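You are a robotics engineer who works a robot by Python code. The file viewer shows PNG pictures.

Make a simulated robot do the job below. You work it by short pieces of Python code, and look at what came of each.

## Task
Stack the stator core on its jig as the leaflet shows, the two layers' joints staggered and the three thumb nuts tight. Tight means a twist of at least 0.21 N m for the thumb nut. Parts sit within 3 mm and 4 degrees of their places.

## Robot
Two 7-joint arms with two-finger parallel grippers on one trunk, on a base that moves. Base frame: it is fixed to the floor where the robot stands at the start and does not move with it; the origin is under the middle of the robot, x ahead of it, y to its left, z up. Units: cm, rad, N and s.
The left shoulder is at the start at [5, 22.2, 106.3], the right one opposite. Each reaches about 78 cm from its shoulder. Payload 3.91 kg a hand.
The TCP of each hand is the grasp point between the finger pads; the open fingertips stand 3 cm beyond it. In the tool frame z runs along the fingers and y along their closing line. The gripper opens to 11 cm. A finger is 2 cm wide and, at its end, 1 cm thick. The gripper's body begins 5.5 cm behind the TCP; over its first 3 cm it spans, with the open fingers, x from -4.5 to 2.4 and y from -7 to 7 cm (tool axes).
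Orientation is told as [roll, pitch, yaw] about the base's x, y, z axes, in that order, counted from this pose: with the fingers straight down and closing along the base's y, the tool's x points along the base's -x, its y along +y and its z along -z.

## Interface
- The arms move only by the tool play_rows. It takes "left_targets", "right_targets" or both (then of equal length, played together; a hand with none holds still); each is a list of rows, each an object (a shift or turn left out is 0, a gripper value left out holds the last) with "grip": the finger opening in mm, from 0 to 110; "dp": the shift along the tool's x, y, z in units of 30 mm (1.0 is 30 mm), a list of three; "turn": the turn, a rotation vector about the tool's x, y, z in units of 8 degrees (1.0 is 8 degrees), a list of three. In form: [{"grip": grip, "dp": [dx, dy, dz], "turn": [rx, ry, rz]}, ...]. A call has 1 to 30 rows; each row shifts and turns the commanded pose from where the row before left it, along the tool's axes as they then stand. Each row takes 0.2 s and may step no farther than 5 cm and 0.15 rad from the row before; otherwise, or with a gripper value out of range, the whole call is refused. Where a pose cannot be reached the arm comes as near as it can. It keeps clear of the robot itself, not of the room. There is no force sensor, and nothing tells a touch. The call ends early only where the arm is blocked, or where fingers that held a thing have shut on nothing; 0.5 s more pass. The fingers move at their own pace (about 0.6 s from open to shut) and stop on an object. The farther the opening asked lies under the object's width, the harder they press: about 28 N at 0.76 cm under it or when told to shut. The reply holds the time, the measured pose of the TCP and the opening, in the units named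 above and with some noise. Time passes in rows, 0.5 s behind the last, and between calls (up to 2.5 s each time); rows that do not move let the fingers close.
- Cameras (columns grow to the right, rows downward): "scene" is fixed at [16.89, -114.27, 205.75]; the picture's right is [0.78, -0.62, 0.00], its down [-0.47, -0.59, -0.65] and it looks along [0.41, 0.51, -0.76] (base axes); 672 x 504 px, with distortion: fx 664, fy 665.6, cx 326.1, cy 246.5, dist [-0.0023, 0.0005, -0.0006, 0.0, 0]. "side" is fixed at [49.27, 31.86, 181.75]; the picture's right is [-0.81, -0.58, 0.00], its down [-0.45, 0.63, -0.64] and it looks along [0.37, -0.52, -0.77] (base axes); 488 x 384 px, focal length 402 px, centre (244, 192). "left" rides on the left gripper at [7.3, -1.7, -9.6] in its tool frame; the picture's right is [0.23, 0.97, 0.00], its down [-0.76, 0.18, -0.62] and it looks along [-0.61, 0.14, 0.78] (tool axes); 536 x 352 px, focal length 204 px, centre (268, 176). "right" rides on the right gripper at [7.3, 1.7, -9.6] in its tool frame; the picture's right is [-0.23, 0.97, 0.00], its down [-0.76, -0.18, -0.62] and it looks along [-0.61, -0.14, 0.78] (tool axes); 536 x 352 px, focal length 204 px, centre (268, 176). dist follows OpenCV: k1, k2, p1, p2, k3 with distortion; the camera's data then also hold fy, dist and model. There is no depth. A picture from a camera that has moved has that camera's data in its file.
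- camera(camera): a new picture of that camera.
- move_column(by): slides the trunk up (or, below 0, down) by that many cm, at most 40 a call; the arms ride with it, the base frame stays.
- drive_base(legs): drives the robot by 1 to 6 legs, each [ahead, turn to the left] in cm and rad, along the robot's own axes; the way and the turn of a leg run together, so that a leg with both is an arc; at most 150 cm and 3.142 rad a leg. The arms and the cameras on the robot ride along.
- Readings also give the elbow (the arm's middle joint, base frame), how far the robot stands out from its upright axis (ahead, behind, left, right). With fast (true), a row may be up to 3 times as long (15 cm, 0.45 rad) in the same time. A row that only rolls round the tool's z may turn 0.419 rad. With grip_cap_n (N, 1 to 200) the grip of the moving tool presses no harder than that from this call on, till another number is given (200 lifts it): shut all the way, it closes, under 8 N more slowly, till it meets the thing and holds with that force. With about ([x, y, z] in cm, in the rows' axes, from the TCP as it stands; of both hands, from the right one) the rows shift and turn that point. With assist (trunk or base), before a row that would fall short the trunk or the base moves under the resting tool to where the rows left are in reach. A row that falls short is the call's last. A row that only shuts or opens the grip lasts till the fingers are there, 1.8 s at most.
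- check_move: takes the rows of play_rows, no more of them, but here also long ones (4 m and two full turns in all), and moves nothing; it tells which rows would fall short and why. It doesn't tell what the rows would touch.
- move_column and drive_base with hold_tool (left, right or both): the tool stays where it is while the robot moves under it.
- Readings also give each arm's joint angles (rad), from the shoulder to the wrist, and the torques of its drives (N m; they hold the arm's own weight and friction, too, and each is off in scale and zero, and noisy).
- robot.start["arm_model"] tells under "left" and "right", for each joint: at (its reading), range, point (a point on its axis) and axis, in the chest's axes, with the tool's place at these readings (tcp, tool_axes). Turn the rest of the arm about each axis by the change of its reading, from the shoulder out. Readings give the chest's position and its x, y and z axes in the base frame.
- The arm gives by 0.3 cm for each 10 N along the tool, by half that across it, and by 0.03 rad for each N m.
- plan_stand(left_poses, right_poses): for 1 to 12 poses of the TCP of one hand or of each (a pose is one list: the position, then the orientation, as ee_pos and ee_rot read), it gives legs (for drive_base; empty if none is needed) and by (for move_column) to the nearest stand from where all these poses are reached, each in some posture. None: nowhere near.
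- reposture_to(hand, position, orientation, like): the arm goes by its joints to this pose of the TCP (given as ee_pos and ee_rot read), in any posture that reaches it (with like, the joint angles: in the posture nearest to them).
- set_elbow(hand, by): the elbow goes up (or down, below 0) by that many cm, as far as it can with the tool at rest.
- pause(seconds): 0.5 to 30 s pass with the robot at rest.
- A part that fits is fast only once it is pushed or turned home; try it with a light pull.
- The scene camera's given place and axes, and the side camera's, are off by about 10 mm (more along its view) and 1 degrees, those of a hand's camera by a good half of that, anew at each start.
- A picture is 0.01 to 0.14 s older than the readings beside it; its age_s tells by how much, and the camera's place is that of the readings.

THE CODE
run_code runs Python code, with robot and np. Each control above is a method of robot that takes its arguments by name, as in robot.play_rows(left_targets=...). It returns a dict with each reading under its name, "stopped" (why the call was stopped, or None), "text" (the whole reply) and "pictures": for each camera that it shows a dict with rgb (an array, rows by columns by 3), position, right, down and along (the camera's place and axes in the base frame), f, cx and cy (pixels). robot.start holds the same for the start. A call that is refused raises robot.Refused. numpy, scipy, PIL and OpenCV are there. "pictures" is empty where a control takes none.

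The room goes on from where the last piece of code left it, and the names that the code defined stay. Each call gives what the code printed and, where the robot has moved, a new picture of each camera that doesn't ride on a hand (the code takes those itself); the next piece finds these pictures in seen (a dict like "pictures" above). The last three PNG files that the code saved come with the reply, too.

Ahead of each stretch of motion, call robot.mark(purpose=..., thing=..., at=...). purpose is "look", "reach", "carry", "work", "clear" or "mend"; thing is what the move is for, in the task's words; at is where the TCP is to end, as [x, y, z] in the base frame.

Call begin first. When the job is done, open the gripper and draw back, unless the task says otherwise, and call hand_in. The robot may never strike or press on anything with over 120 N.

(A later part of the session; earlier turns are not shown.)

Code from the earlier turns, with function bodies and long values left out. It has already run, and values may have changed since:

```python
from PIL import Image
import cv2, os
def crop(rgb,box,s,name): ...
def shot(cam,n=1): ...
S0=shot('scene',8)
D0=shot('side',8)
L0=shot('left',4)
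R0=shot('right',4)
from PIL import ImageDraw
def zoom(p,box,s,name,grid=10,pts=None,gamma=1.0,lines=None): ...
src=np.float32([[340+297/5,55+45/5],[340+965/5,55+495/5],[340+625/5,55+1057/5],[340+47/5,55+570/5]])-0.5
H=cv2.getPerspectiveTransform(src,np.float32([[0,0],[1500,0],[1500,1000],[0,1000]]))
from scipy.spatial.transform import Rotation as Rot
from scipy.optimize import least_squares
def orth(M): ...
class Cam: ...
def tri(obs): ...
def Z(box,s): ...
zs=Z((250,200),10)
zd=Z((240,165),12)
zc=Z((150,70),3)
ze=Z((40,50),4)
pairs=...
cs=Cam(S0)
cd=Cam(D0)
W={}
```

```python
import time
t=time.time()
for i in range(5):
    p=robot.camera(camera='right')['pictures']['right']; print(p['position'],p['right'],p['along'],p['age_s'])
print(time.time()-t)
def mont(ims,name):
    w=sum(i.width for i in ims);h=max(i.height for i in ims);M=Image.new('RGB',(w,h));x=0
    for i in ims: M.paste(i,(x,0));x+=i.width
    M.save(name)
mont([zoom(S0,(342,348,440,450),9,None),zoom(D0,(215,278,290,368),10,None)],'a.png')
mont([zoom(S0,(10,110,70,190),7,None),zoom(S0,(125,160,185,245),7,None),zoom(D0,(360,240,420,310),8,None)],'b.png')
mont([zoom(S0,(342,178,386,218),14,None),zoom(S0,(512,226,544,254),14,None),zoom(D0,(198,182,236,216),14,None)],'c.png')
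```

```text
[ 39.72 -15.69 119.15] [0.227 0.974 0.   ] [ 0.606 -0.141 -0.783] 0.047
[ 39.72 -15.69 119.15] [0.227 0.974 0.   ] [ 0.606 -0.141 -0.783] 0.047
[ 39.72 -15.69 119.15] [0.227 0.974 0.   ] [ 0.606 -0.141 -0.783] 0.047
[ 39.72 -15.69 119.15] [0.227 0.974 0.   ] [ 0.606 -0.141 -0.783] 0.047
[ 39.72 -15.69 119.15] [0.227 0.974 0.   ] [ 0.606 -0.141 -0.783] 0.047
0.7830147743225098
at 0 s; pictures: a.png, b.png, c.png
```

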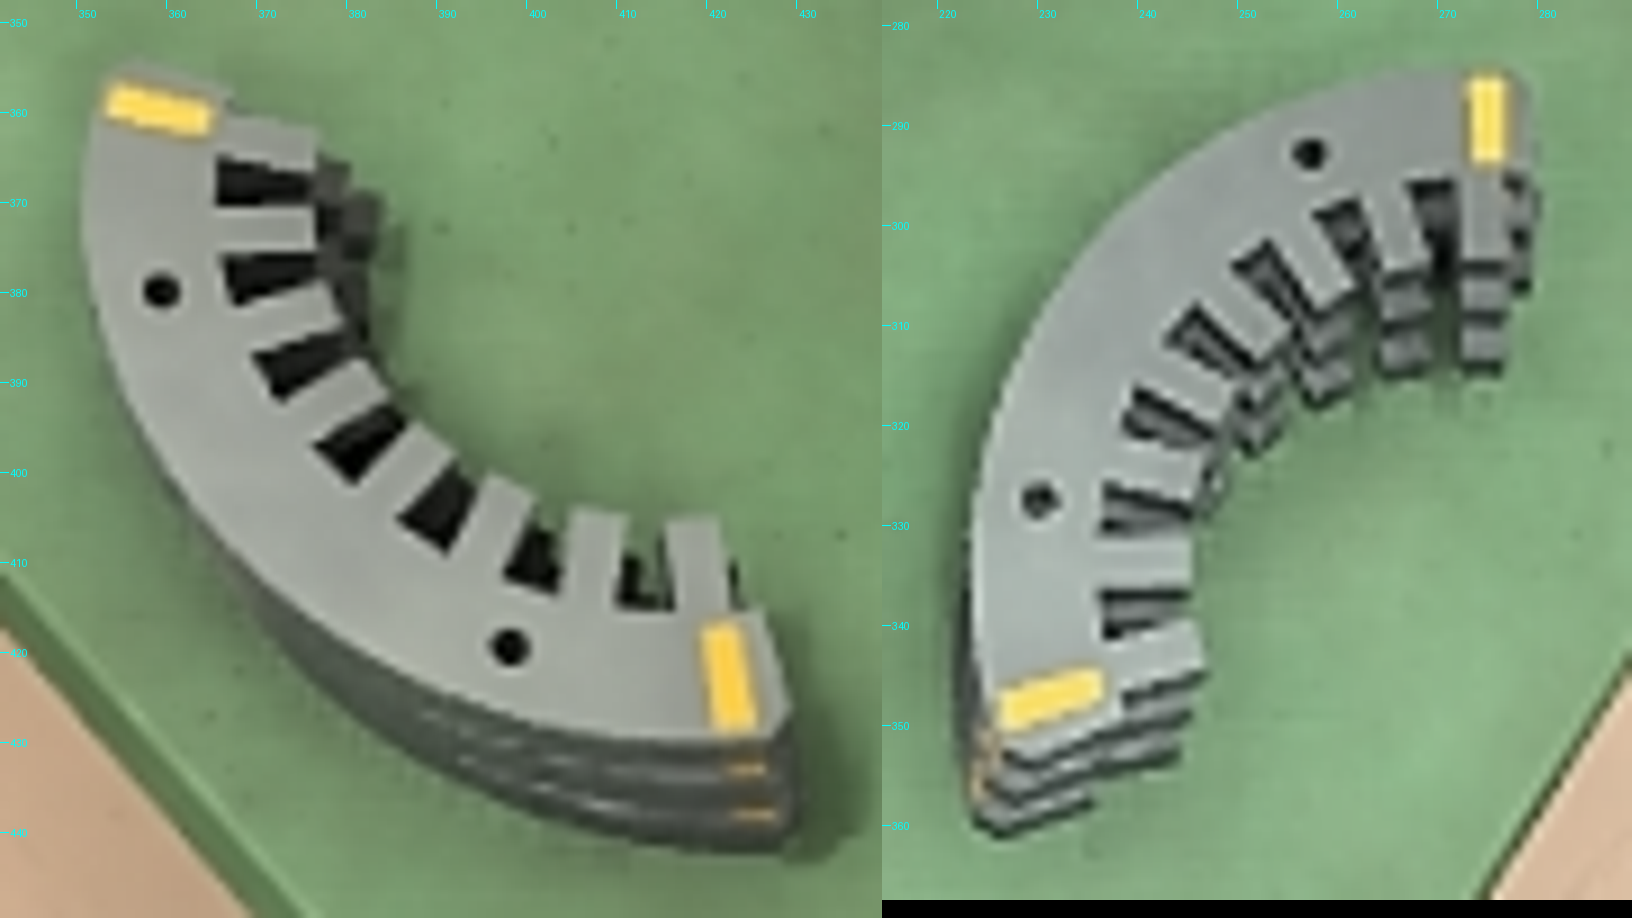

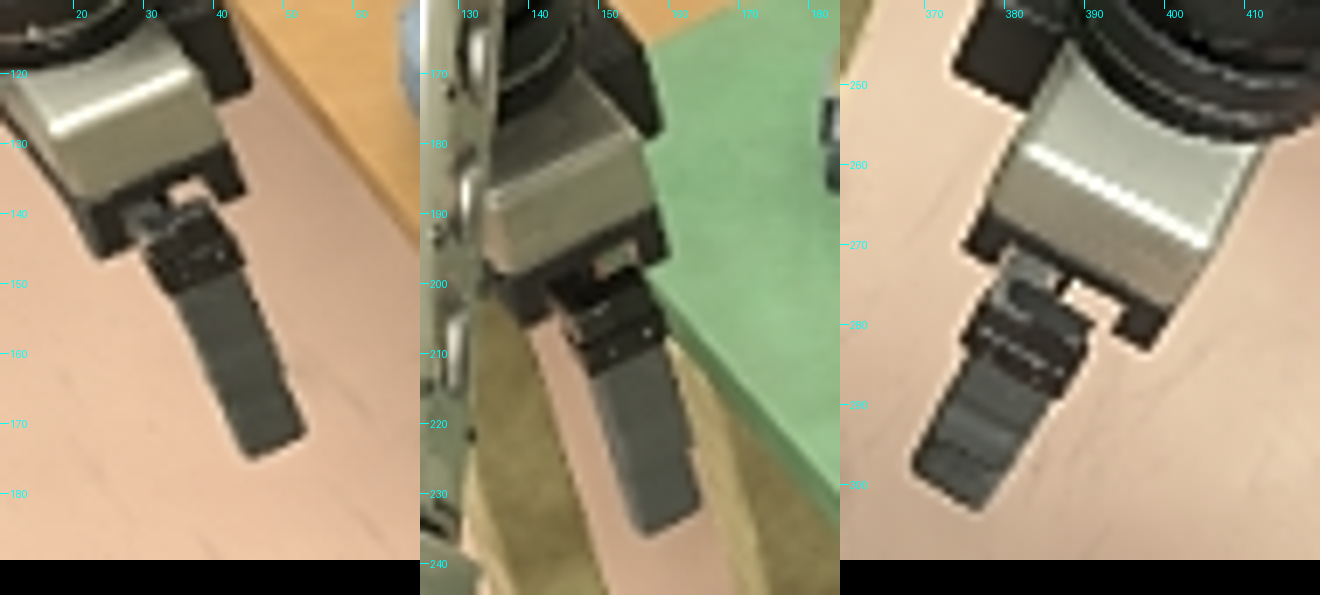

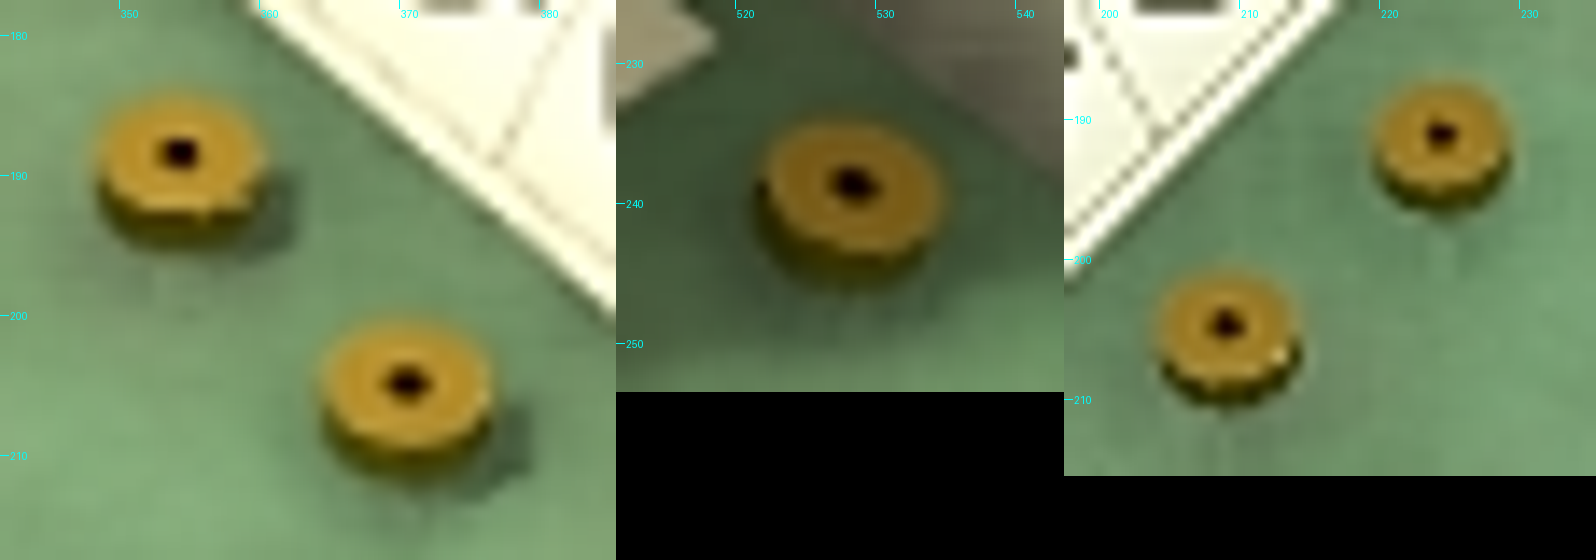

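```python
mont([zoom(R0,(140,135,250,235),8,None,gamma=.7),zoom(R0,(310,100,410,205),8,None,gamma=.7)],'a.png')
mont([zoom(L0,(110,105,210,205),8,None,gamma=.7),zoom(L0,(315,140,415,240),8,None,gamma=.7)],'b.png')
mont([zoom(R0,(15,185,120,245),10,None),zoom(R0,(265,195,300,220),10,None)],'c.png')
```

```text
at 0 s; pictures: a.png, b.png, c.png
```

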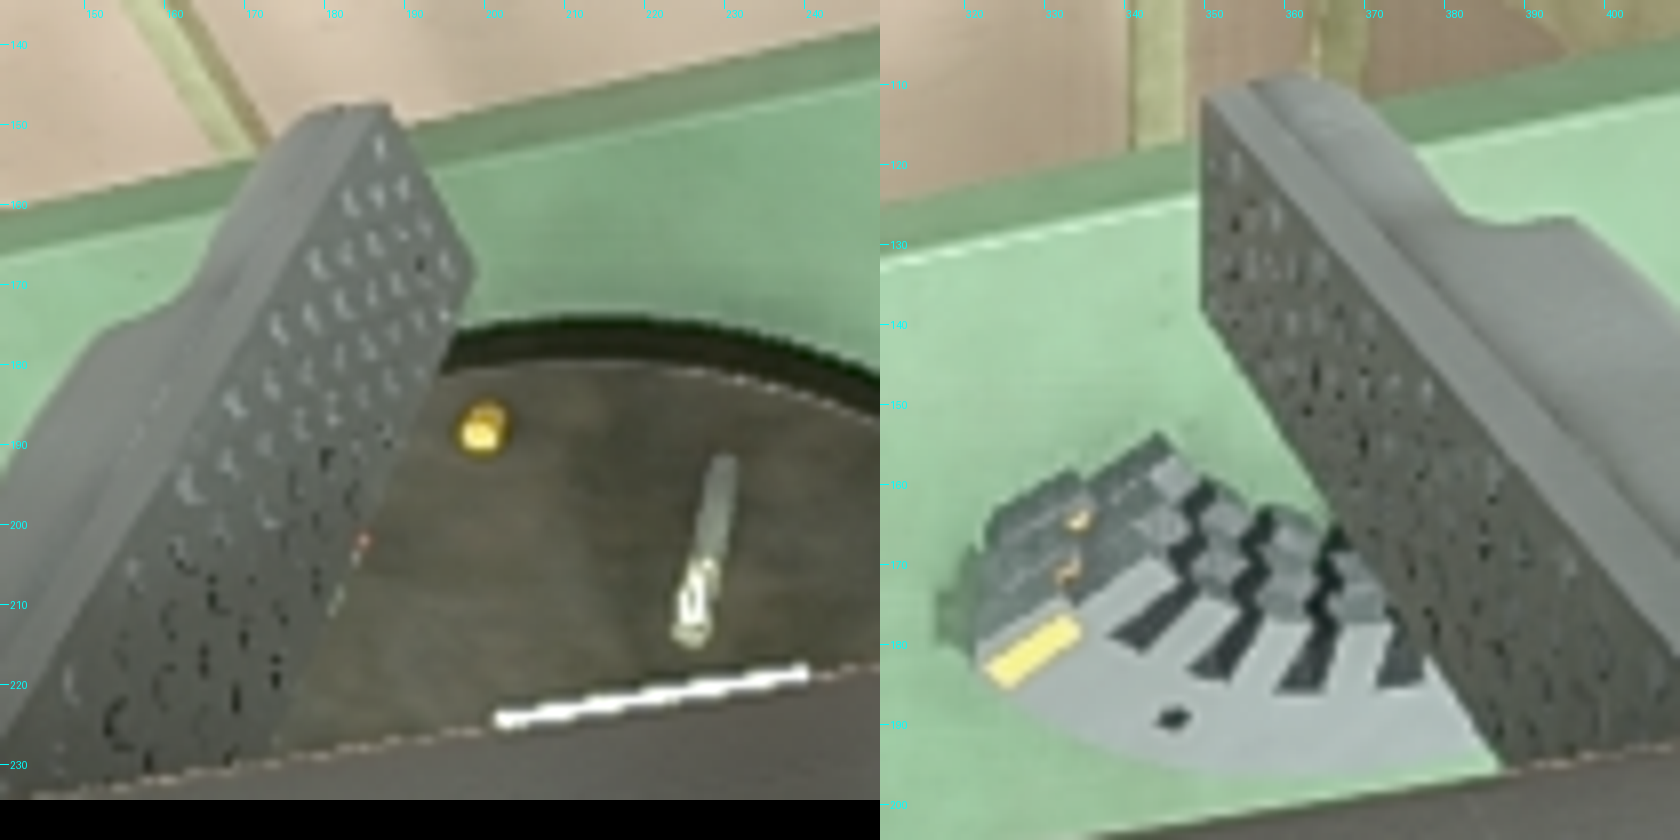

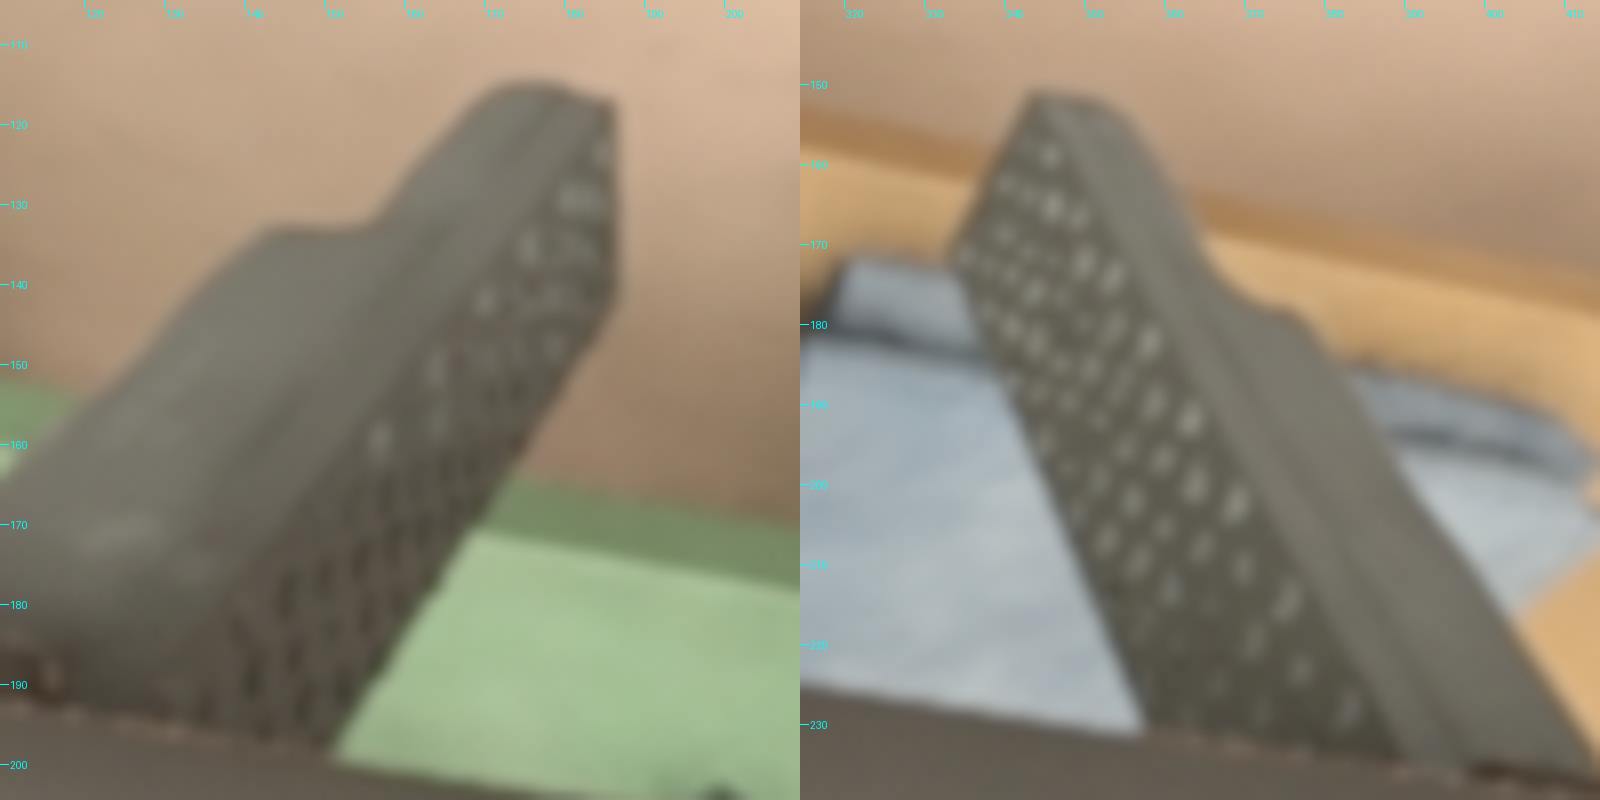

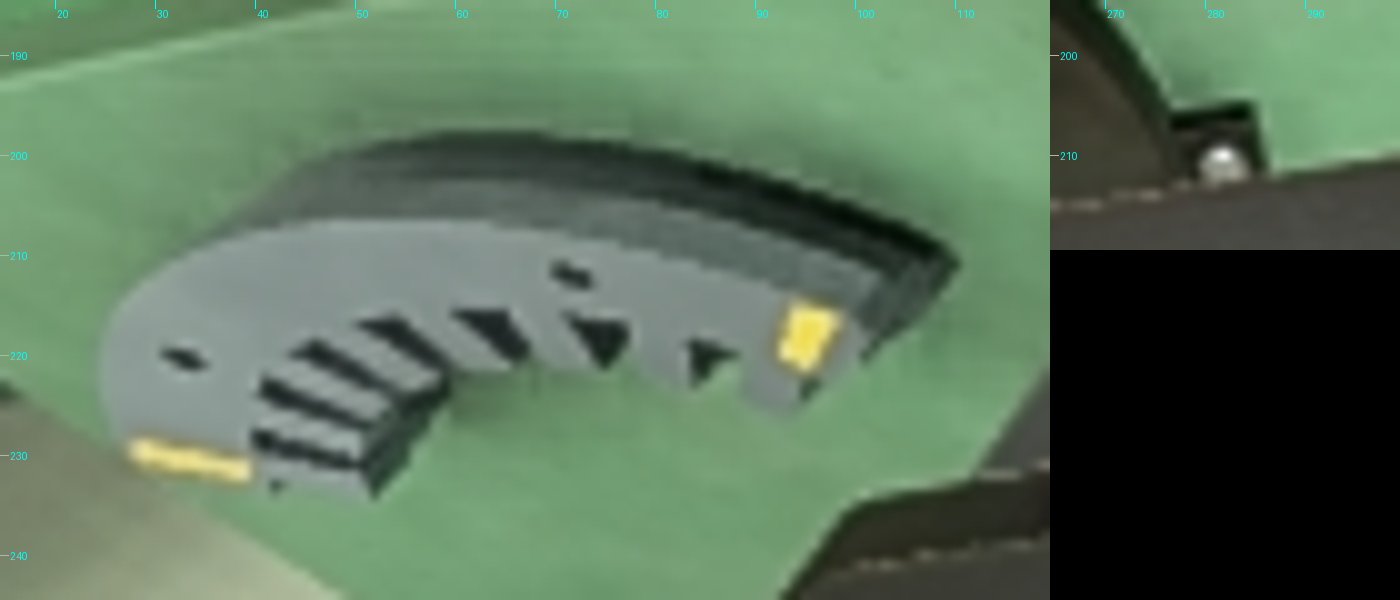

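```python
R00=np.diag([-1.,1,-1])
def rpy2R(r): return Rot.from_euler('xyz',r).as_matrix()@R00
def R2rpy(R): return Rot.from_matrix(R@R00).as_euler('xyz')
def rv(v): return cv2.Rodrigues(np.asarray(v,float))[0]
def Rz(a): c,s=np.cos(a),np.sin(a); return np.array([[c,-s,0],[s,c,0],[0,0,1.]])
rad=np.radians;deg=np.degrees
MOUNT={}
for h,sg in (('right',1),('left',-1)):
    al=np.array([-.6064,-.1415*sg,.7825]);ri=np.array([-.2272*sg,.9738,0]);MOUNT[h]=(np.array([7.28,1.7*sg,-9.6]),orth(np.array([ri,np.cross(al,ri),al]).T))
PV={};PR={};FAC={};VIEW={}
def par(n,v,s):
    v=np.atleast_1d(np.array(v,float));PV[n]=v.copy();PR[n]=(v.copy(),np.ones_like(v)*np.array(s,float))
g0=lambda n:PV[n]
par('scene',np.zeros(6),[1,1,2,.017,.017,.017]);par('side',np.zeros(6),[1,1,2,.017,.017,.017])
par('left',np.zeros(6),[.5,.5,1,.01,.01,.01]);par('right',np.zeros(6),[.5,.5,1,.01,.01,.01])
def addview(n,cam,p):
    c=Cam(p);V=dict(cam=cam,p=p,c=c)
    if cam in MOUNT:
        Rt=c.R@MOUNT[cam][1].T;V['tool']=(c.pos-Rt@MOUNT[cam][0],Rt);par('v_'+n,np.zeros(6),[.07]*3+[.0017]*3)
    VIEW[n]=V
def toolof(n,g=g0):
    t,R=VIEW[n]['tool'];d=g('v_'+n);return t+d[:3],rv(d[3:])@R
import copy
def camof(n,g=g0,intool=False):
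    V=VIEW[n];c=copy.copy(V['c']);d=g(V['cam'])
    if V['cam'] in MOUNT:
        t,R=(np.zeros(3),np.eye(3)) if intool else toolof(n,g);m=MOUNT[V['cam']];c.pos=t+R@m[0];c.R=R@m[1]
    c.pos=c.pos+c.R@d[:3];c.R=c.R@rv(d[3:]);return c
COV={}
def solve(free=None,it=5,verbose=True):
    deps={}
    for k,f in FAC.items():
        u=set()
        def g(n): u.add(n);return PV[n]
        f(g);deps[k]=u
    names=[n for n in PV if free is None or n in free];ix={};N=0
    for n in names: ix[n]=N;N+=len(PV[n])
    for _ in range(it):
        Hh=np.zeros((N,N));b=np.zeros(N);cost=0;m=0
        for n in names:
            i=ix[n];w=1/PR[n][1]**2;sl=np.arange(i,i+len(w));Hh[sl,sl]+=w;b[sl]+=w*(PV[n]-PR[n][0])
        for k,f in FAC.items():
            ns=[n for n in deps[k] if n in ix]
            if not ns: continue
            r=np.ravel(f(g0));J=[];I=[]
            if len(r)==0: continue
            for n in ns:
                for j in range(len(PV[n])):
                    o=PV[n][j];PV[n][j]=o+1e-5;J.append((np.ravel(f(g0))-r)/1e-5);PV[n][j]=o;I.append(ix[n]+j)
            J=np.array(J).T;w=1/(1+(r/getattr(f,'rob',2.5))**2);Hh[np.ix_(I,I)]+=J.T@(J*w[:,None]);b[I]+=J.T@(w*r);cost+=(w*r*r).sum();m+=len(r)
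        dx=-np.linalg.solve(Hh,b)
        for n in names: PV[n]+=dx[ix[n]:ix[n]+len(PV[n])]
    C=np.sqrt(np.diag(np.linalg.inv(Hh)))
    for n in names: COV[n]=C[ix[n]:ix[n]+len(PV[n])]
    if verbose: print('cost',round(cost,1),'n',m,'step',np.abs(dx).max().round(4))
def show(*ns):
    for n in ns: print(n,PV[n].round(4).tolist(),'+-',COV.get(n,np.zeros(1)).round(3).tolist())
def pt(key,view,Xf,uv,s=.3,intool=False):
    uv=np.array(uv,float);FAC[key]=lambda g:(camof(view,g,intool).proj(Xf(g))-uv)/s
def pol(r,a,z=0):
    r,a,z=np.broadcast_arrays(np.array(r,float),rad(np.array(a,float)),np.array(z,float));return np.stack([r*np.cos(a),r*np.sin(a),z],-1)
def place(q,X): # q = x,y,z,yaw[,rx,ry]
    R=Rz(q[3])
    if len(q)>4: R=R@rv([q[4],q[5],0])
    return np.asarray(X)@R.T+q[:3]
addview('S0','scene',S0);addview('D0','side',D0);addview('R0','right',R0);addview('L0','left',L0)
par('jig',[78,-36,86,-np.pi/2],[5,5,5,.2]);par('Rb',11,.3);par('hj',[6,2.8,.7,12.6,15.3,-1.1],1) # stud,pin,peg h, peg r, lug r, lug h
par('lab',[5.15,1.05],1)
par('sL3',[62.2,-.9,88,0],[5,5,5,.3]);par('sR3',[74.4,-72,87.5,np.pi],[5,5,5,.3])
par('red',[98.2,2.6,86,rad(-70)],[5,5,5,.3]);par('blue',[98.3,-75,86.1,rad(80)],[5,5,5,.3])
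par('ym',[11,54.5],[1,3])
def J_(f): return lambda g:place(g('jig'),f(g))
M={}
for a in (30,150,270): M['y%d'%a]=J_(lambda g,a=a:pol(g('hj')[3],a,g('hj')[2]))
for a in (60,180,300): M['p%d'%a]=J_(lambda g,a=a:pol(g('Rb')[0],a,g('hj')[1]))
for a in (0,120,240):
    M['s%d'%a]=J_(lambda g,a=a:pol(g('Rb')[0],a,g('hj')[0]));M['s%db'%a]=J_(lambda g,a=a:pol(g('Rb')[0],a,0))
for a in (0,180): M['lug%d'%a]=J_(lambda g,a=a:pol(g('hj')[4],a,g('hj')[5]))
for k,(a,b) in {'lab1':(-1,1),'lab2':(-1,-1),'lab3':(1,-1),'lab4':(1,1)}.items(): M[k]=J_(lambda g,a=a,b=b:np.array([a*g('lab')[0],b*g('lab')[1],0.05]))
def hole(o,a): return lambda g:place(g(o),pol(g('Rb')[0],a,0))
def ymark(o,sg): return lambda g:place(g(o),pol(g('ym')[0],sg*g('ym')[1],0.02))
for i in range(6): M['r%d'%(i+1)]=hole('red',60*i)
for i in range(3): M['b%d'%(i+1)]=hole('blue',-120*i)
M['L1']=hole('sL3',30);M['L2']=hole('sL3',-30);M['R1']=hole('sR3',-30);M['R2']=hole('sR3',30)
for k,(a,b) in pairs.items():
    if k not in M: par(k,W[k],10);M[k]=lambda g,k=k:g(k)
    s=.6 if k[0] in 'tls' else .25
    pt('S0'+k,'S0',M[k],a,s);pt('D0'+k,'D0',M[k],b,s)
a_=Z((342,348),9);b_=lambda x,y:Z((215,278),10)(x-882,y)
pt('S0R1','S0',M['R1'],a_(161,291),.2);pt('S0R2','S0',M['R2'],a_(511,647),.2);pt('S0Ry1','S0',ymark('sR3',-1),a_(160,110));pt('S0Ry2','S0',ymark('sR3',1),a_(728,677))
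pt('D0L2','D0',M['L2'],b_(1310,153),.2);pt('D0L1','D0',M['L1'],b_(1040,499),.2);pt('D0Ly1','D0',ymark('sL3',-1),b_(1488,120));pt('D0Ly2','D0',ymark('sL3',1),b_(1050,700))
pt('S0Ly1','S0',ymark('sL3',-1),zc(219,421),.4);pt('S0Ly2','S0',ymark('sL3',1),zc(111,300),.4)
pt('D0Ry1','D0',ymark('sR3',-1),ze(1307,467),.4);pt('D0Ry2','D0',ymark('sR3',1),ze(1387,340),.4)
c_=Z((15,185),10)
pt('R0R1','R0',M['R1'],c_(572,275));pt('R0R2','R0',M['R2'],c_(184,359));pt('R0y1','R0',ymark('sR3',-1),c_(808,336));pt('R0y2','R0',ymark('sR3',1),c_(190,459))
d_=lambda x,y:Z((310,100),8)(x-880,y);e_=Z((140,135),8)
pt('R0L2','R0',M['L2'],d_(1174,719));pt('R0Ly','R0',ymark('sL3',-1),d_(1034,651));pt('R0y270','R0',M['y270'],e_(483,433),.6);pt('R0s240','R0',M['s240'],e_(691,630),.6)
pt('R0lug','R0',M['lug180'],Z((265,195),10)(1222-1050,165),.7)
f_=Z((110,105),8);h_=lambda x,y:Z((315,140),8)(x-800,y)
par('tip',[1,5.5,3],[.05,.03,.05])
def tipf(sx,sy): return lambda g:g('tip')*np.array([sx,sy,1])
for v,L in (('R0',[(1,-1,e_(388,102)),(-1,-1,e_(479,275)),(1,1,d_(1201,92)),(-1,1,d_(1201,310))]),('L0',[(1,-1,f_(618,101)),(-1,-1,f_(620,306)),(1,1,h_(1029,90)),(-1,1,h_(946,260))])):
    for sx,sy,uv in L: pt(v+'tip%d%d'%(sx,sy),v,tipf(sx,sy),uv,.4,True); print(camof(v,intool=True).proj(tipf(sx,sy)(g0))-uv)
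def ontool(v,X): return lambda g:toolof(v,g)[0]+toolof(v,g)[1]@np.array(X,float)
pt('S0ft1','S0',ontool('L0',[0,-6.3,3]),Z((10,110),7)(278,450),.8)
pt('S0ft2','S0',ontool('R0',[0,-6.3,3]),Z((125,160),7)(674-420,526),.8)
pt('D0ft','D0',ontool('R0',[0,6.3,3]),Z((360,240),8)(944-840,495),.8)
FAC['lev']=lambda g:np.array([g('sL3')[2]-g('sR3')[2],g('nutA')[2]-g('nutB')[2],g('tFR')[2]-g('tFL')[2],g('lfTL')[2]-g('lfTR')[2],g('lfBL')[2]-g('lfBR')[2]])/.03
for f in FAC.values(): f.rob=100
solve(it=6)
for f in FAC.values(): f.rob=2.5
solve(it=4)
show(*PV.keys())
print({k:np.round(f(g0),1).tolist() for k,f in FAC.items() if np.abs(f(g0)).max()>1.8})
```

```text
[2.001 3.546]
[2.363 3.342]
[-2.534  6.512]
[-2.807  5.821]
[1.159 0.387]
[1.182 1.321]
[1.874 0.046]
[0.512 0.217]
cost 45.1 n 217 step 0.0
cost 40.7 n 217 step 0.0001
scene [-0.4966, -0.942, 1.2123, -0.0016, 0.004, 0.0034] +- [0.441, 0.317, 0.894, 0.002, 0.003, 0.003]
side [0.5682, -0.2515, -0.5217, -0.0036, 0.0069, 0.0077] +- [0.309, 0.311, 0.525, 0.002, 0.003, 0.003]
left [0.1168, 0.1075, -0.068, 0.0034, -0.0014, -0.0036] +- [0.15, 0.138, 0.092, 0.009, 0.009, 0.003]
right [0.0083, 0.1803, 0.375, -0.0071, -0.0013, 0.0074] +- [0.05, 0.078, 0.084, 0.005, 0.003, 0.002]
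v_R0 [0.0072, 0.0121, 0.0146, -0.0, -0.0003, 0.0] +- [0.067, 0.068, 0.068, 0.002, 0.002, 0.002]
v_L0 [-0.0049, -0.015, -0.0191, 0.0, 0.0, -0.0] +- [0.067, 0.069, 0.068, 0.002, 0.002, 0.002]
jig [77.2681, -36.15, 86.9966, -1.5806] +- [0.263, 0.198, 0.241, 0.003]
Rb [10.9749] +- [0.075]
hj [5.969, 2.8293, 0.7058, 12.5349, 15.1585, -1.0046] +- [0.112, 0.08, 0.078, 0.088, 0.126, 0.129]
lab [5.0914, 1.0586] +- [0.073, 0.059]
sL3 [61.8631, -0.8678, 88.6607, -0.0337] +- [0.177, 0.136, 0.225, 0.005]
sR3 [73.3831, -71.3529, 88.6538, 3.1628] +- [0.28, 0.399, 0.226, 0.004]
red [97.6755, 2.0591, 86.7042, -1.2336] +- [0.403, 0.201, 0.261, 0.004]
blue [96.8263, -74.7215, 87.4558, 1.386] +- [0.419, 0.447, 0.263, 0.004]
ym [11.0377, 54.0682] +- [0.079, 0.157]
nutA [99.2592, -22.9191, 86.5243] +- [0.406, 0.2, 0.261]
nutB [98.6785, -29.8317, 86.5204] +- [0.402, 0.219, 0.261]
tFR [124.4525, -90.4467, 84.7537] +- [0.65, 0.595, 0.357]
tFL [125.5816, 17.1813, 84.7534] +- [0.638, 0.346, 0.356]
lfTL [118.7355, -15.6021, 111.4982] +- [0.539, 0.261, 0.234]
lfTR [118.3075, -57.4551, 111.4995] +- [0.546, 0.394, 0.235]
lfBR [103.3828, -57.5855, 85.4247] +- [0.469, 0.377, 0.308]
lfBL [103.7838, -15.457, 85.424] +- [0.46, 0.236, 0.308]
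tip [0.9723, 5.5204, 2.9813] +- [0.012, 0.028, 0.049]
{}
at 0 s; pictures: none, as the robot has not moved
```

```python
AM=robot.start['arm_model']
def fk(h,q,allp=False):
    m=AM[h];R=np.eye(3);t=np.zeros(3);pts=[]
    for i in range(7):
        p=np.array(m['point'][i]);pts.append(R@p+t);Ri=rv(np.array(m['axis'][i])*(q[i]-m['at'][i]));t=t+R@(p-Ri@p);R=R@Ri
    T=R@np.array(m['tcp'])+t;Rt=R@np.array(m['tool_axes']).T
    return (T,Rt,np.array(pts)) if allp else (T,Rt)
def ik(h,pos,R,stand,q0=None):
    c=np.array(stand[:3]);Rb=Rz(stand[3]);p=Rb.T@(np.array(pos)-c);R=Rb.T@R
    rg=np.array(AM[h]['range']);best=None
    for q00 in ([q0] if q0 is not None else [[1.2,.6,-1.1,1.3,-1.2,1.5,-.7],[1.2,.3,-.6,.7,-1.5,1.5,.7]]):
        q00=np.clip(q00,rg[:,0]+.06,rg[:,1]-.06)
        def f(q):
            T,Rt=fk(h,q);return np.r_[T-p,20*Rot.from_matrix(Rt@R.T).as_rotvec(),.1*(q-q00)]
        s=least_squares(f,q00,bounds=(rg[:,0]+.05,rg[:,1]-.05),max_nfev=60);e=np.linalg.norm(s.fun[:6])
        if best is None or e<best[0]-.02: best=(e,s.x)
    return best
def Y(a): return rpy2R([0,0,rad(a)])
Jc=PV['jig'][:3].copy()
Lp=[([72,-1.2,91],88),(Jc+pol(10,0,10),90),(Jc+pol(10,60,10),150),(Jc+pol(10,-60,10),30),(PV['red'][:3]+pol(11,199,3),109),(Jc+pol(11,180,9),90),([99.3,-23,88.5],90),([98.7,-30,88.5],90),(Jc+pol(11,30,7),90),(Jc+pol(11,150,7),90)]
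Rp=[([63.3,-71.5,91],-89),(Jc+pol(10,120,10),-150),(Jc+pol(10,240,10),-30),(Jc+pol(10,180,10),-90),(PV['blue'][:3]+pol(11,170,3),-100),([98.7,-30,88.5],-90),(Jc+pol(11,-90,7),-90)]
for st in ([34,-36,112,0],[38,-36,112,0],[38,-36,118,0]):
    print(st)
    for h,L in (('left',Lp),('right',Rp)):
        for p,a in L:
            e,q=ik(h,p,Y(a),st);print(' ',h,np.round(p,0),a,round(e,2),q.round(2))
r=robot.plan_stand(left_poses=[list(map(float,p))+[0,0,float(rad(a))] for p,a in Lp[:7]],right_poses=[list(map(float,p))+[0,0,float(rad(a))] for p,a in Rp[:5]]);print(r['text'])
```

```text
[34, -36, 112, 0]
  left [72. -1. 91.] 88 0.0 [ 1.16  1.32 -1.17  1.98 -1.66  1.61 -0.96]
  left [ 87. -36.  97.] 90 0.0 [ 1.59  0.05 -1.44  1.   -1.63  1.69 -0.63]
  left [ 82. -27.  97.] 150 0.0 [ 1.51  0.41 -1.35  1.5  -1.65  1.76  0.55]
  left [ 82. -45.  97.] 30 0.0 [ 1.6  -0.14 -1.46  0.99 -1.6   1.67 -1.49]
  left [87. -2. 90.] 109 0.0 [ 1.36  0.85 -1.33  1.24 -1.73  1.6  -0.86]
  left [ 66. -36.  96.] 90 0.0 [ 1.48  0.27 -1.38  1.98 -1.58  1.75  0.14]
  left [ 99. -23.  88.] 90 1.8 [ 1.49 -0.08 -1.55  0.14 -1.61  1.44 -1.35]
  left [ 99. -30.  88.] 90 2.42 [ 1.49 -0.2  -1.57  0.14 -1.61  1.41 -1.23]
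  left [ 87. -31.  94.] 90 0.0 [ 1.51  0.24 -1.44  1.19 -1.67  1.66 -0.63]
  left [ 68. -31.  94.] 90 0.0 [ 1.4   0.46 -1.36  2.07 -1.64  1.76  0.02]
  right [ 63. -72.  91.] -89 0.0 [ 1.11  1.62 -1.2   2.29 -1.62  1.49 -0.91]
  right [ 72. -27.  97.] -150 0.0 [ 1.55 -0.01 -1.42  1.51 -1.6   1.72  0.99]
  right [ 72. -45.  97.] -30 0.0 [ 1.46  0.55 -1.31  1.95 -1.58  1.79 -1.23]
  right [ 67. -36.  97.] -90 0.0 [ 1.51  0.28 -1.37  1.95 -1.56  1.76  0.1 ]
  right [ 86. -73.  90.] -100 0.0 [ 1.36  0.92 -1.31  1.29 -1.72  1.62 -1.05]
  right [ 99. -30.  88.] -90 5.48 [ 1.48 -0.35 -1.56  0.18 -1.64  1.31 -1.04]
  right [ 77. -47.  94.] -90 0.0 [ 1.41  0.57 -1.34  1.79 -1.67  1.74 -0.38]
[38, -36, 112, 0]
  left [72. -1. 91.] 88 0.0 [ 1.12  1.44 -1.17  2.14 -1.64  1.57 -0.92]
  left [ 87. -36.  97.] 90 0.0 [ 1.56  0.14 -1.42  1.25 -1.62  1.71 -0.46]
  left [ 82. -27.  97.] 150 0.0 [ 1.48  0.47 -1.32  1.69 -1.63  1.78  0.68]
  left [ 82. -45.  97.] 30 0.0 [ 1.58 -0.07 -1.45  1.23 -1.6   1.69 -1.32]
  left [87. -2. 90.] 109 0.0 [ 1.3   0.98 -1.28  1.47 -1.73  1.62 -0.77]
  left [ 66. -36.  96.] 90 0.0 [ 1.48  0.25 -1.39  2.11 -1.56  1.75  0.28]
  left [ 99. -23.  88.] 90 0.0 [ 1.47  0.13 -1.5   0.59 -1.67  1.52 -1.11]
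  left [ 99. -30.  88.] 90 0.01 [ 1.48 -0.09 -1.52  0.4  -1.66  1.51 -1.08]
  left [ 87. -31.  94.] 90 0.0 [ 1.48  0.32 -1.41  1.42 -1.67  1.69 -0.48]
  left [ 68. -31.  94.] 90 0.0 [ 1.39  0.46 -1.36  2.21 -1.63  1.77  0.16]
  right [ 63. -72.  91.] -89 0.0 [ 1.12  1.76 -1.25  2.42 -1.61  1.43 -0.91]
  right [ 72. -27.  97.] -150 0.0 [ 1.55 -0.01 -1.42  1.65 -1.58  1.72  1.13]
  right [ 72. -45.  97.] -30 0.0 [ 1.44  0.57 -1.29  2.11 -1.56  1.81 -1.09]
  right [ 67. -36.  97.] -90 0.0 [ 1.51  0.26 -1.37  2.08 -1.53  1.76  0.25]
  right [ 86. -73.  90.] -100 0.0 [ 1.29  1.05 -1.25  1.51 -1.72  1.63 -0.96]
  right [ 99. -30.  88.] -90 2.89 [ 1.49 -0.35 -1.57  0.23 -1.63  1.4  -0.99]
  right [ 77. -47.  94.] -90 0.0 [ 1.39  0.62 -1.32  1.96 -1.66  1.76 -0.26]
[38, -36, 118, 0]
  left [72. -1. 91.] 88 0.0 [ 1.02  1.41 -1.27  2.1  -1.77  1.41 -0.92]
  left [ 87. -36.  97.] 90 0.0 [ 1.46  0.15 -1.47  1.26 -1.7   1.62 -0.47]
  left [ 82. -27.  97.] 150 0.0 [ 1.34  0.48 -1.34  1.7  -1.76  1.72  0.66]
  left [ 82. -45.  97.] 30 0.0 [ 1.48 -0.06 -1.52  1.23 -1.67  1.59 -1.32]
  left [87. -2. 90.] 109 0.0 [ 1.2   0.95 -1.32  1.43 -1.77  1.48 -0.78]
  left [ 66. -36.  96.] 90 0.0 [ 1.31  0.26 -1.46  2.11 -1.77  1.74  0.25]
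  left [ 99. -23.  88.] 90 0.0 [ 1.38  0.06 -1.53  0.44 -1.68  1.41 -1.18]
  left [ 99. -30.  88.] 90 0.19 [ 1.38 -0.21 -1.55  0.15 -1.66  1.39 -1.21]
  left [ 87. -31.  94.] 90 0.0 [ 1.38  0.32 -1.46  1.41 -1.76  1.59 -0.5 ]
  left [ 68. -31.  94.] 90 0.0 [ 1.22  0.47 -1.43  2.19 -1.84  1.73  0.11]
  right [ 63. -72.  91.] -89 0.0 [ 0.98  1.7  -1.37  2.38 -1.8   1.25 -0.87]
  right [ 72. -27.  97.] -150 0.0 [ 1.36 -0.01 -1.43  1.66 -1.77  1.72  1.11]
  right [ 72. -45.  97.] -30 0.0 [ 1.35  0.59 -1.4   2.11 -1.71  1.7  -1.12]
  right [ 67. -36.  97.] -90 0.0 [ 1.34  0.27 -1.44  2.09 -1.73  1.74  0.22]
  right [ 86. -73.  90.] -100 0.0 [ 1.19  1.03 -1.3   1.47 -1.76  1.49 -0.98]
  right [ 99. -30.  88.] -90 3.43 [ 1.38 -0.35 -1.57  0.22 -1.69  1.29 -0.99]
  right [ 77. -47.  94.] -90 0.0 [ 1.26  0.63 -1.38  1.94 -1.8   1.66 -0.29]
legs: [[0.0, -0.695], [58.58, 0.0], [0.0, 0.433]]
by: -10.0
at 0 s; pictures: scene, side
```

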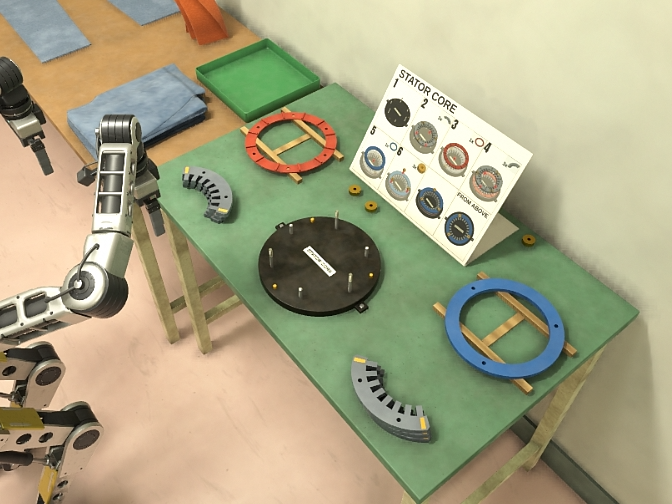

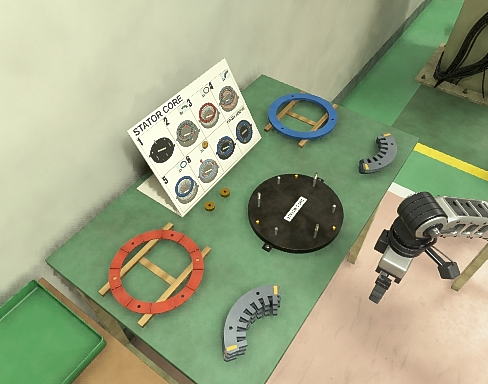

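```python
c=camof('S0')
for uv in [(85,438),(104,430),(47,376),(63,368),(50,348),(0,350)]:
    d=c.ray(uv)
    print(uv,[ (c.pos+d*(y-c.pos[1])/d[1]).round(1) for y in (-6,-10,-14)])
print('corner',c.atz(zc(810,1288),85),'nutC',c.atz([528.4,238.7],86.5),'leg',c.atz([205,352],0),'wallfoot',c.atz([560,478],0))
zoom(S0,(0,250,260,504),4,'a.png',grid=20)
zoom(S0,(400,200,672,504),4,'b.png',grid=20)
```

```text
(85, 438) [array([15.4, -6. , 25.9]), array([ 15.4, -10. ,  32.7]), array([ 15.5, -14. ,  39.4])]
(104, 430) [array([20.7, -6. , 23.9]), array([ 20.6, -10. ,  30.7]), array([ 20.5, -14. ,  37.5])]
(47, 376) [array([15.6, -6. , 60.8]), array([ 15.7, -10. ,  66.2]), array([ 15.7, -14. ,  71.6])]
(63, 368) [array([19.6, -6. , 60.3]), array([ 19.6, -10. ,  65.7]), array([ 19.5, -14. ,  71.2])]
(50, 348) [array([19.4, -6. , 69.8]), array([ 19.3, -10. ,  74.9]), array([ 19.2, -14. ,  80. ])]
(0, 350) [array([10.4, -6. , 78.1]), array([ 10.6, -10. ,  82.9]), array([ 10.9, -14. ,  87.6])]
corner [ 57.926 -89.655  85.   ] nutC [120.634 -61.847  86.5  ] leg [63.052 12.611  0.   ] wallfoot [125.413 -96.341   0.   ]
at 0 s; pictures: a.png, b.png
```

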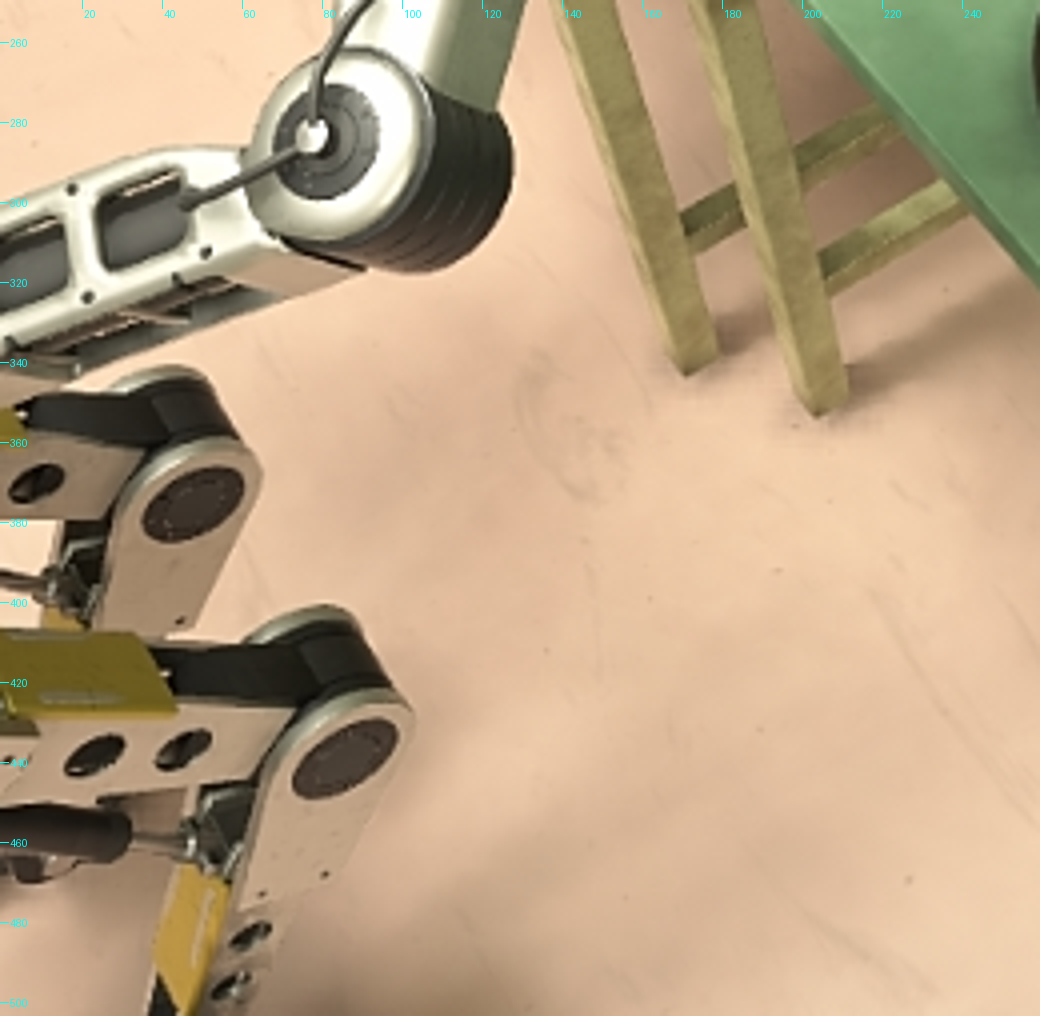

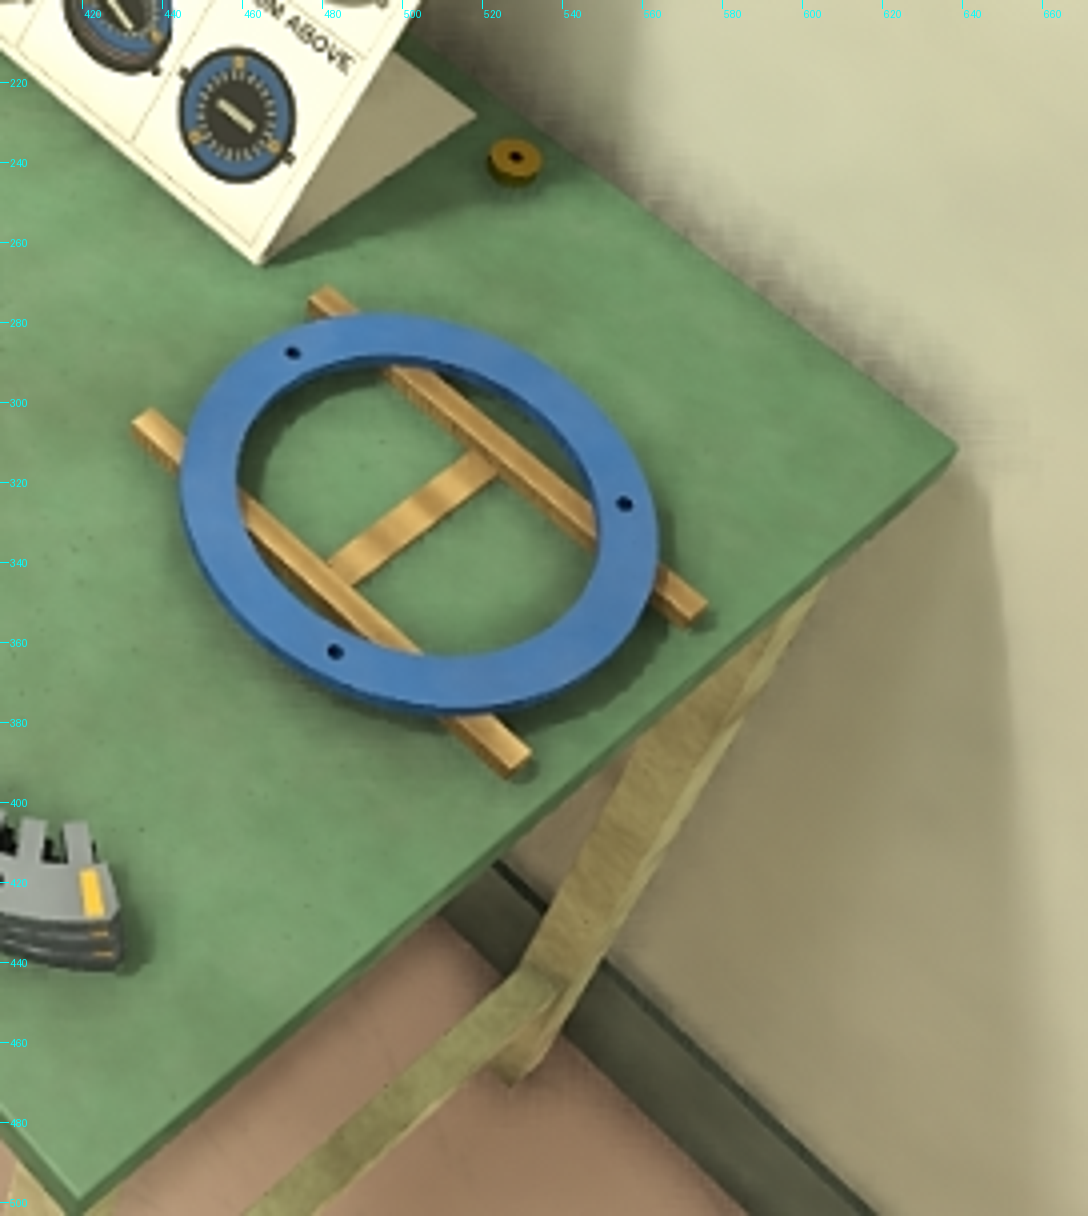

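```python
robot.mark(purpose='reach',thing='stator segments and jig',at=[75,-20,107.7])
r=robot.drive_base(legs=[[8,-0.875],[37.4,0],[8,0.875]]);print(r['text'])
ST=r
L1=shot('left',3);R1=shot('right',3)
mont([zoom(L1,(0,0,536,260),3,None,grid=20)],'a.png');mont([zoom(R1,(0,0,536,260),3,None,grid=20)],'b.png')
```

```text
t: 6.9
left_ee_pos: [74.62, -19.4, 107.73]
left_ee_rot: [0.0, -0.002, -0.003]
left_grip_width: 10.99
left_joint angles: [1.922, 0.707, -1.304, 1.84, -1.154, 1.958, -1.888]
left_joint torques: [10.85, -0.76, 4.68, -1.83, -0.04, 0.08, 0.08]
left_elbow: [64.45, 4.9, 114.81]
right_ee_pos: [84.24, -52.48, 109.58]
right_ee_rot: [0.002, 0.001, -0.006]
right_grip_width: 11.01
right_joint angles: [1.929, 0.559, -1.363, 1.37, -1.328, 2.011, -2.243]
right_joint torques: [12.71, 0.09, 5.31, 0.14, 0.01, -0.24, 0.12]
right_elbow: [66.46, -71.14, 115.7]
trunk travel left (down, up): [-30.5, 17.8]
robot x, y, heading: [37.13, -35.06, -0.003]
stands out: [51.9, 29.3, 46.7, 43.2]
chest position: [37.29, -34.95, 106.32]
chest axes: [[1.0, -0.0049, 0.0001], [0.0049, 1.0, 0.0001], [-0.0001, -0.0001, 1.0]]
at 7 s; pictures: scene, side, a.png, b.png
```

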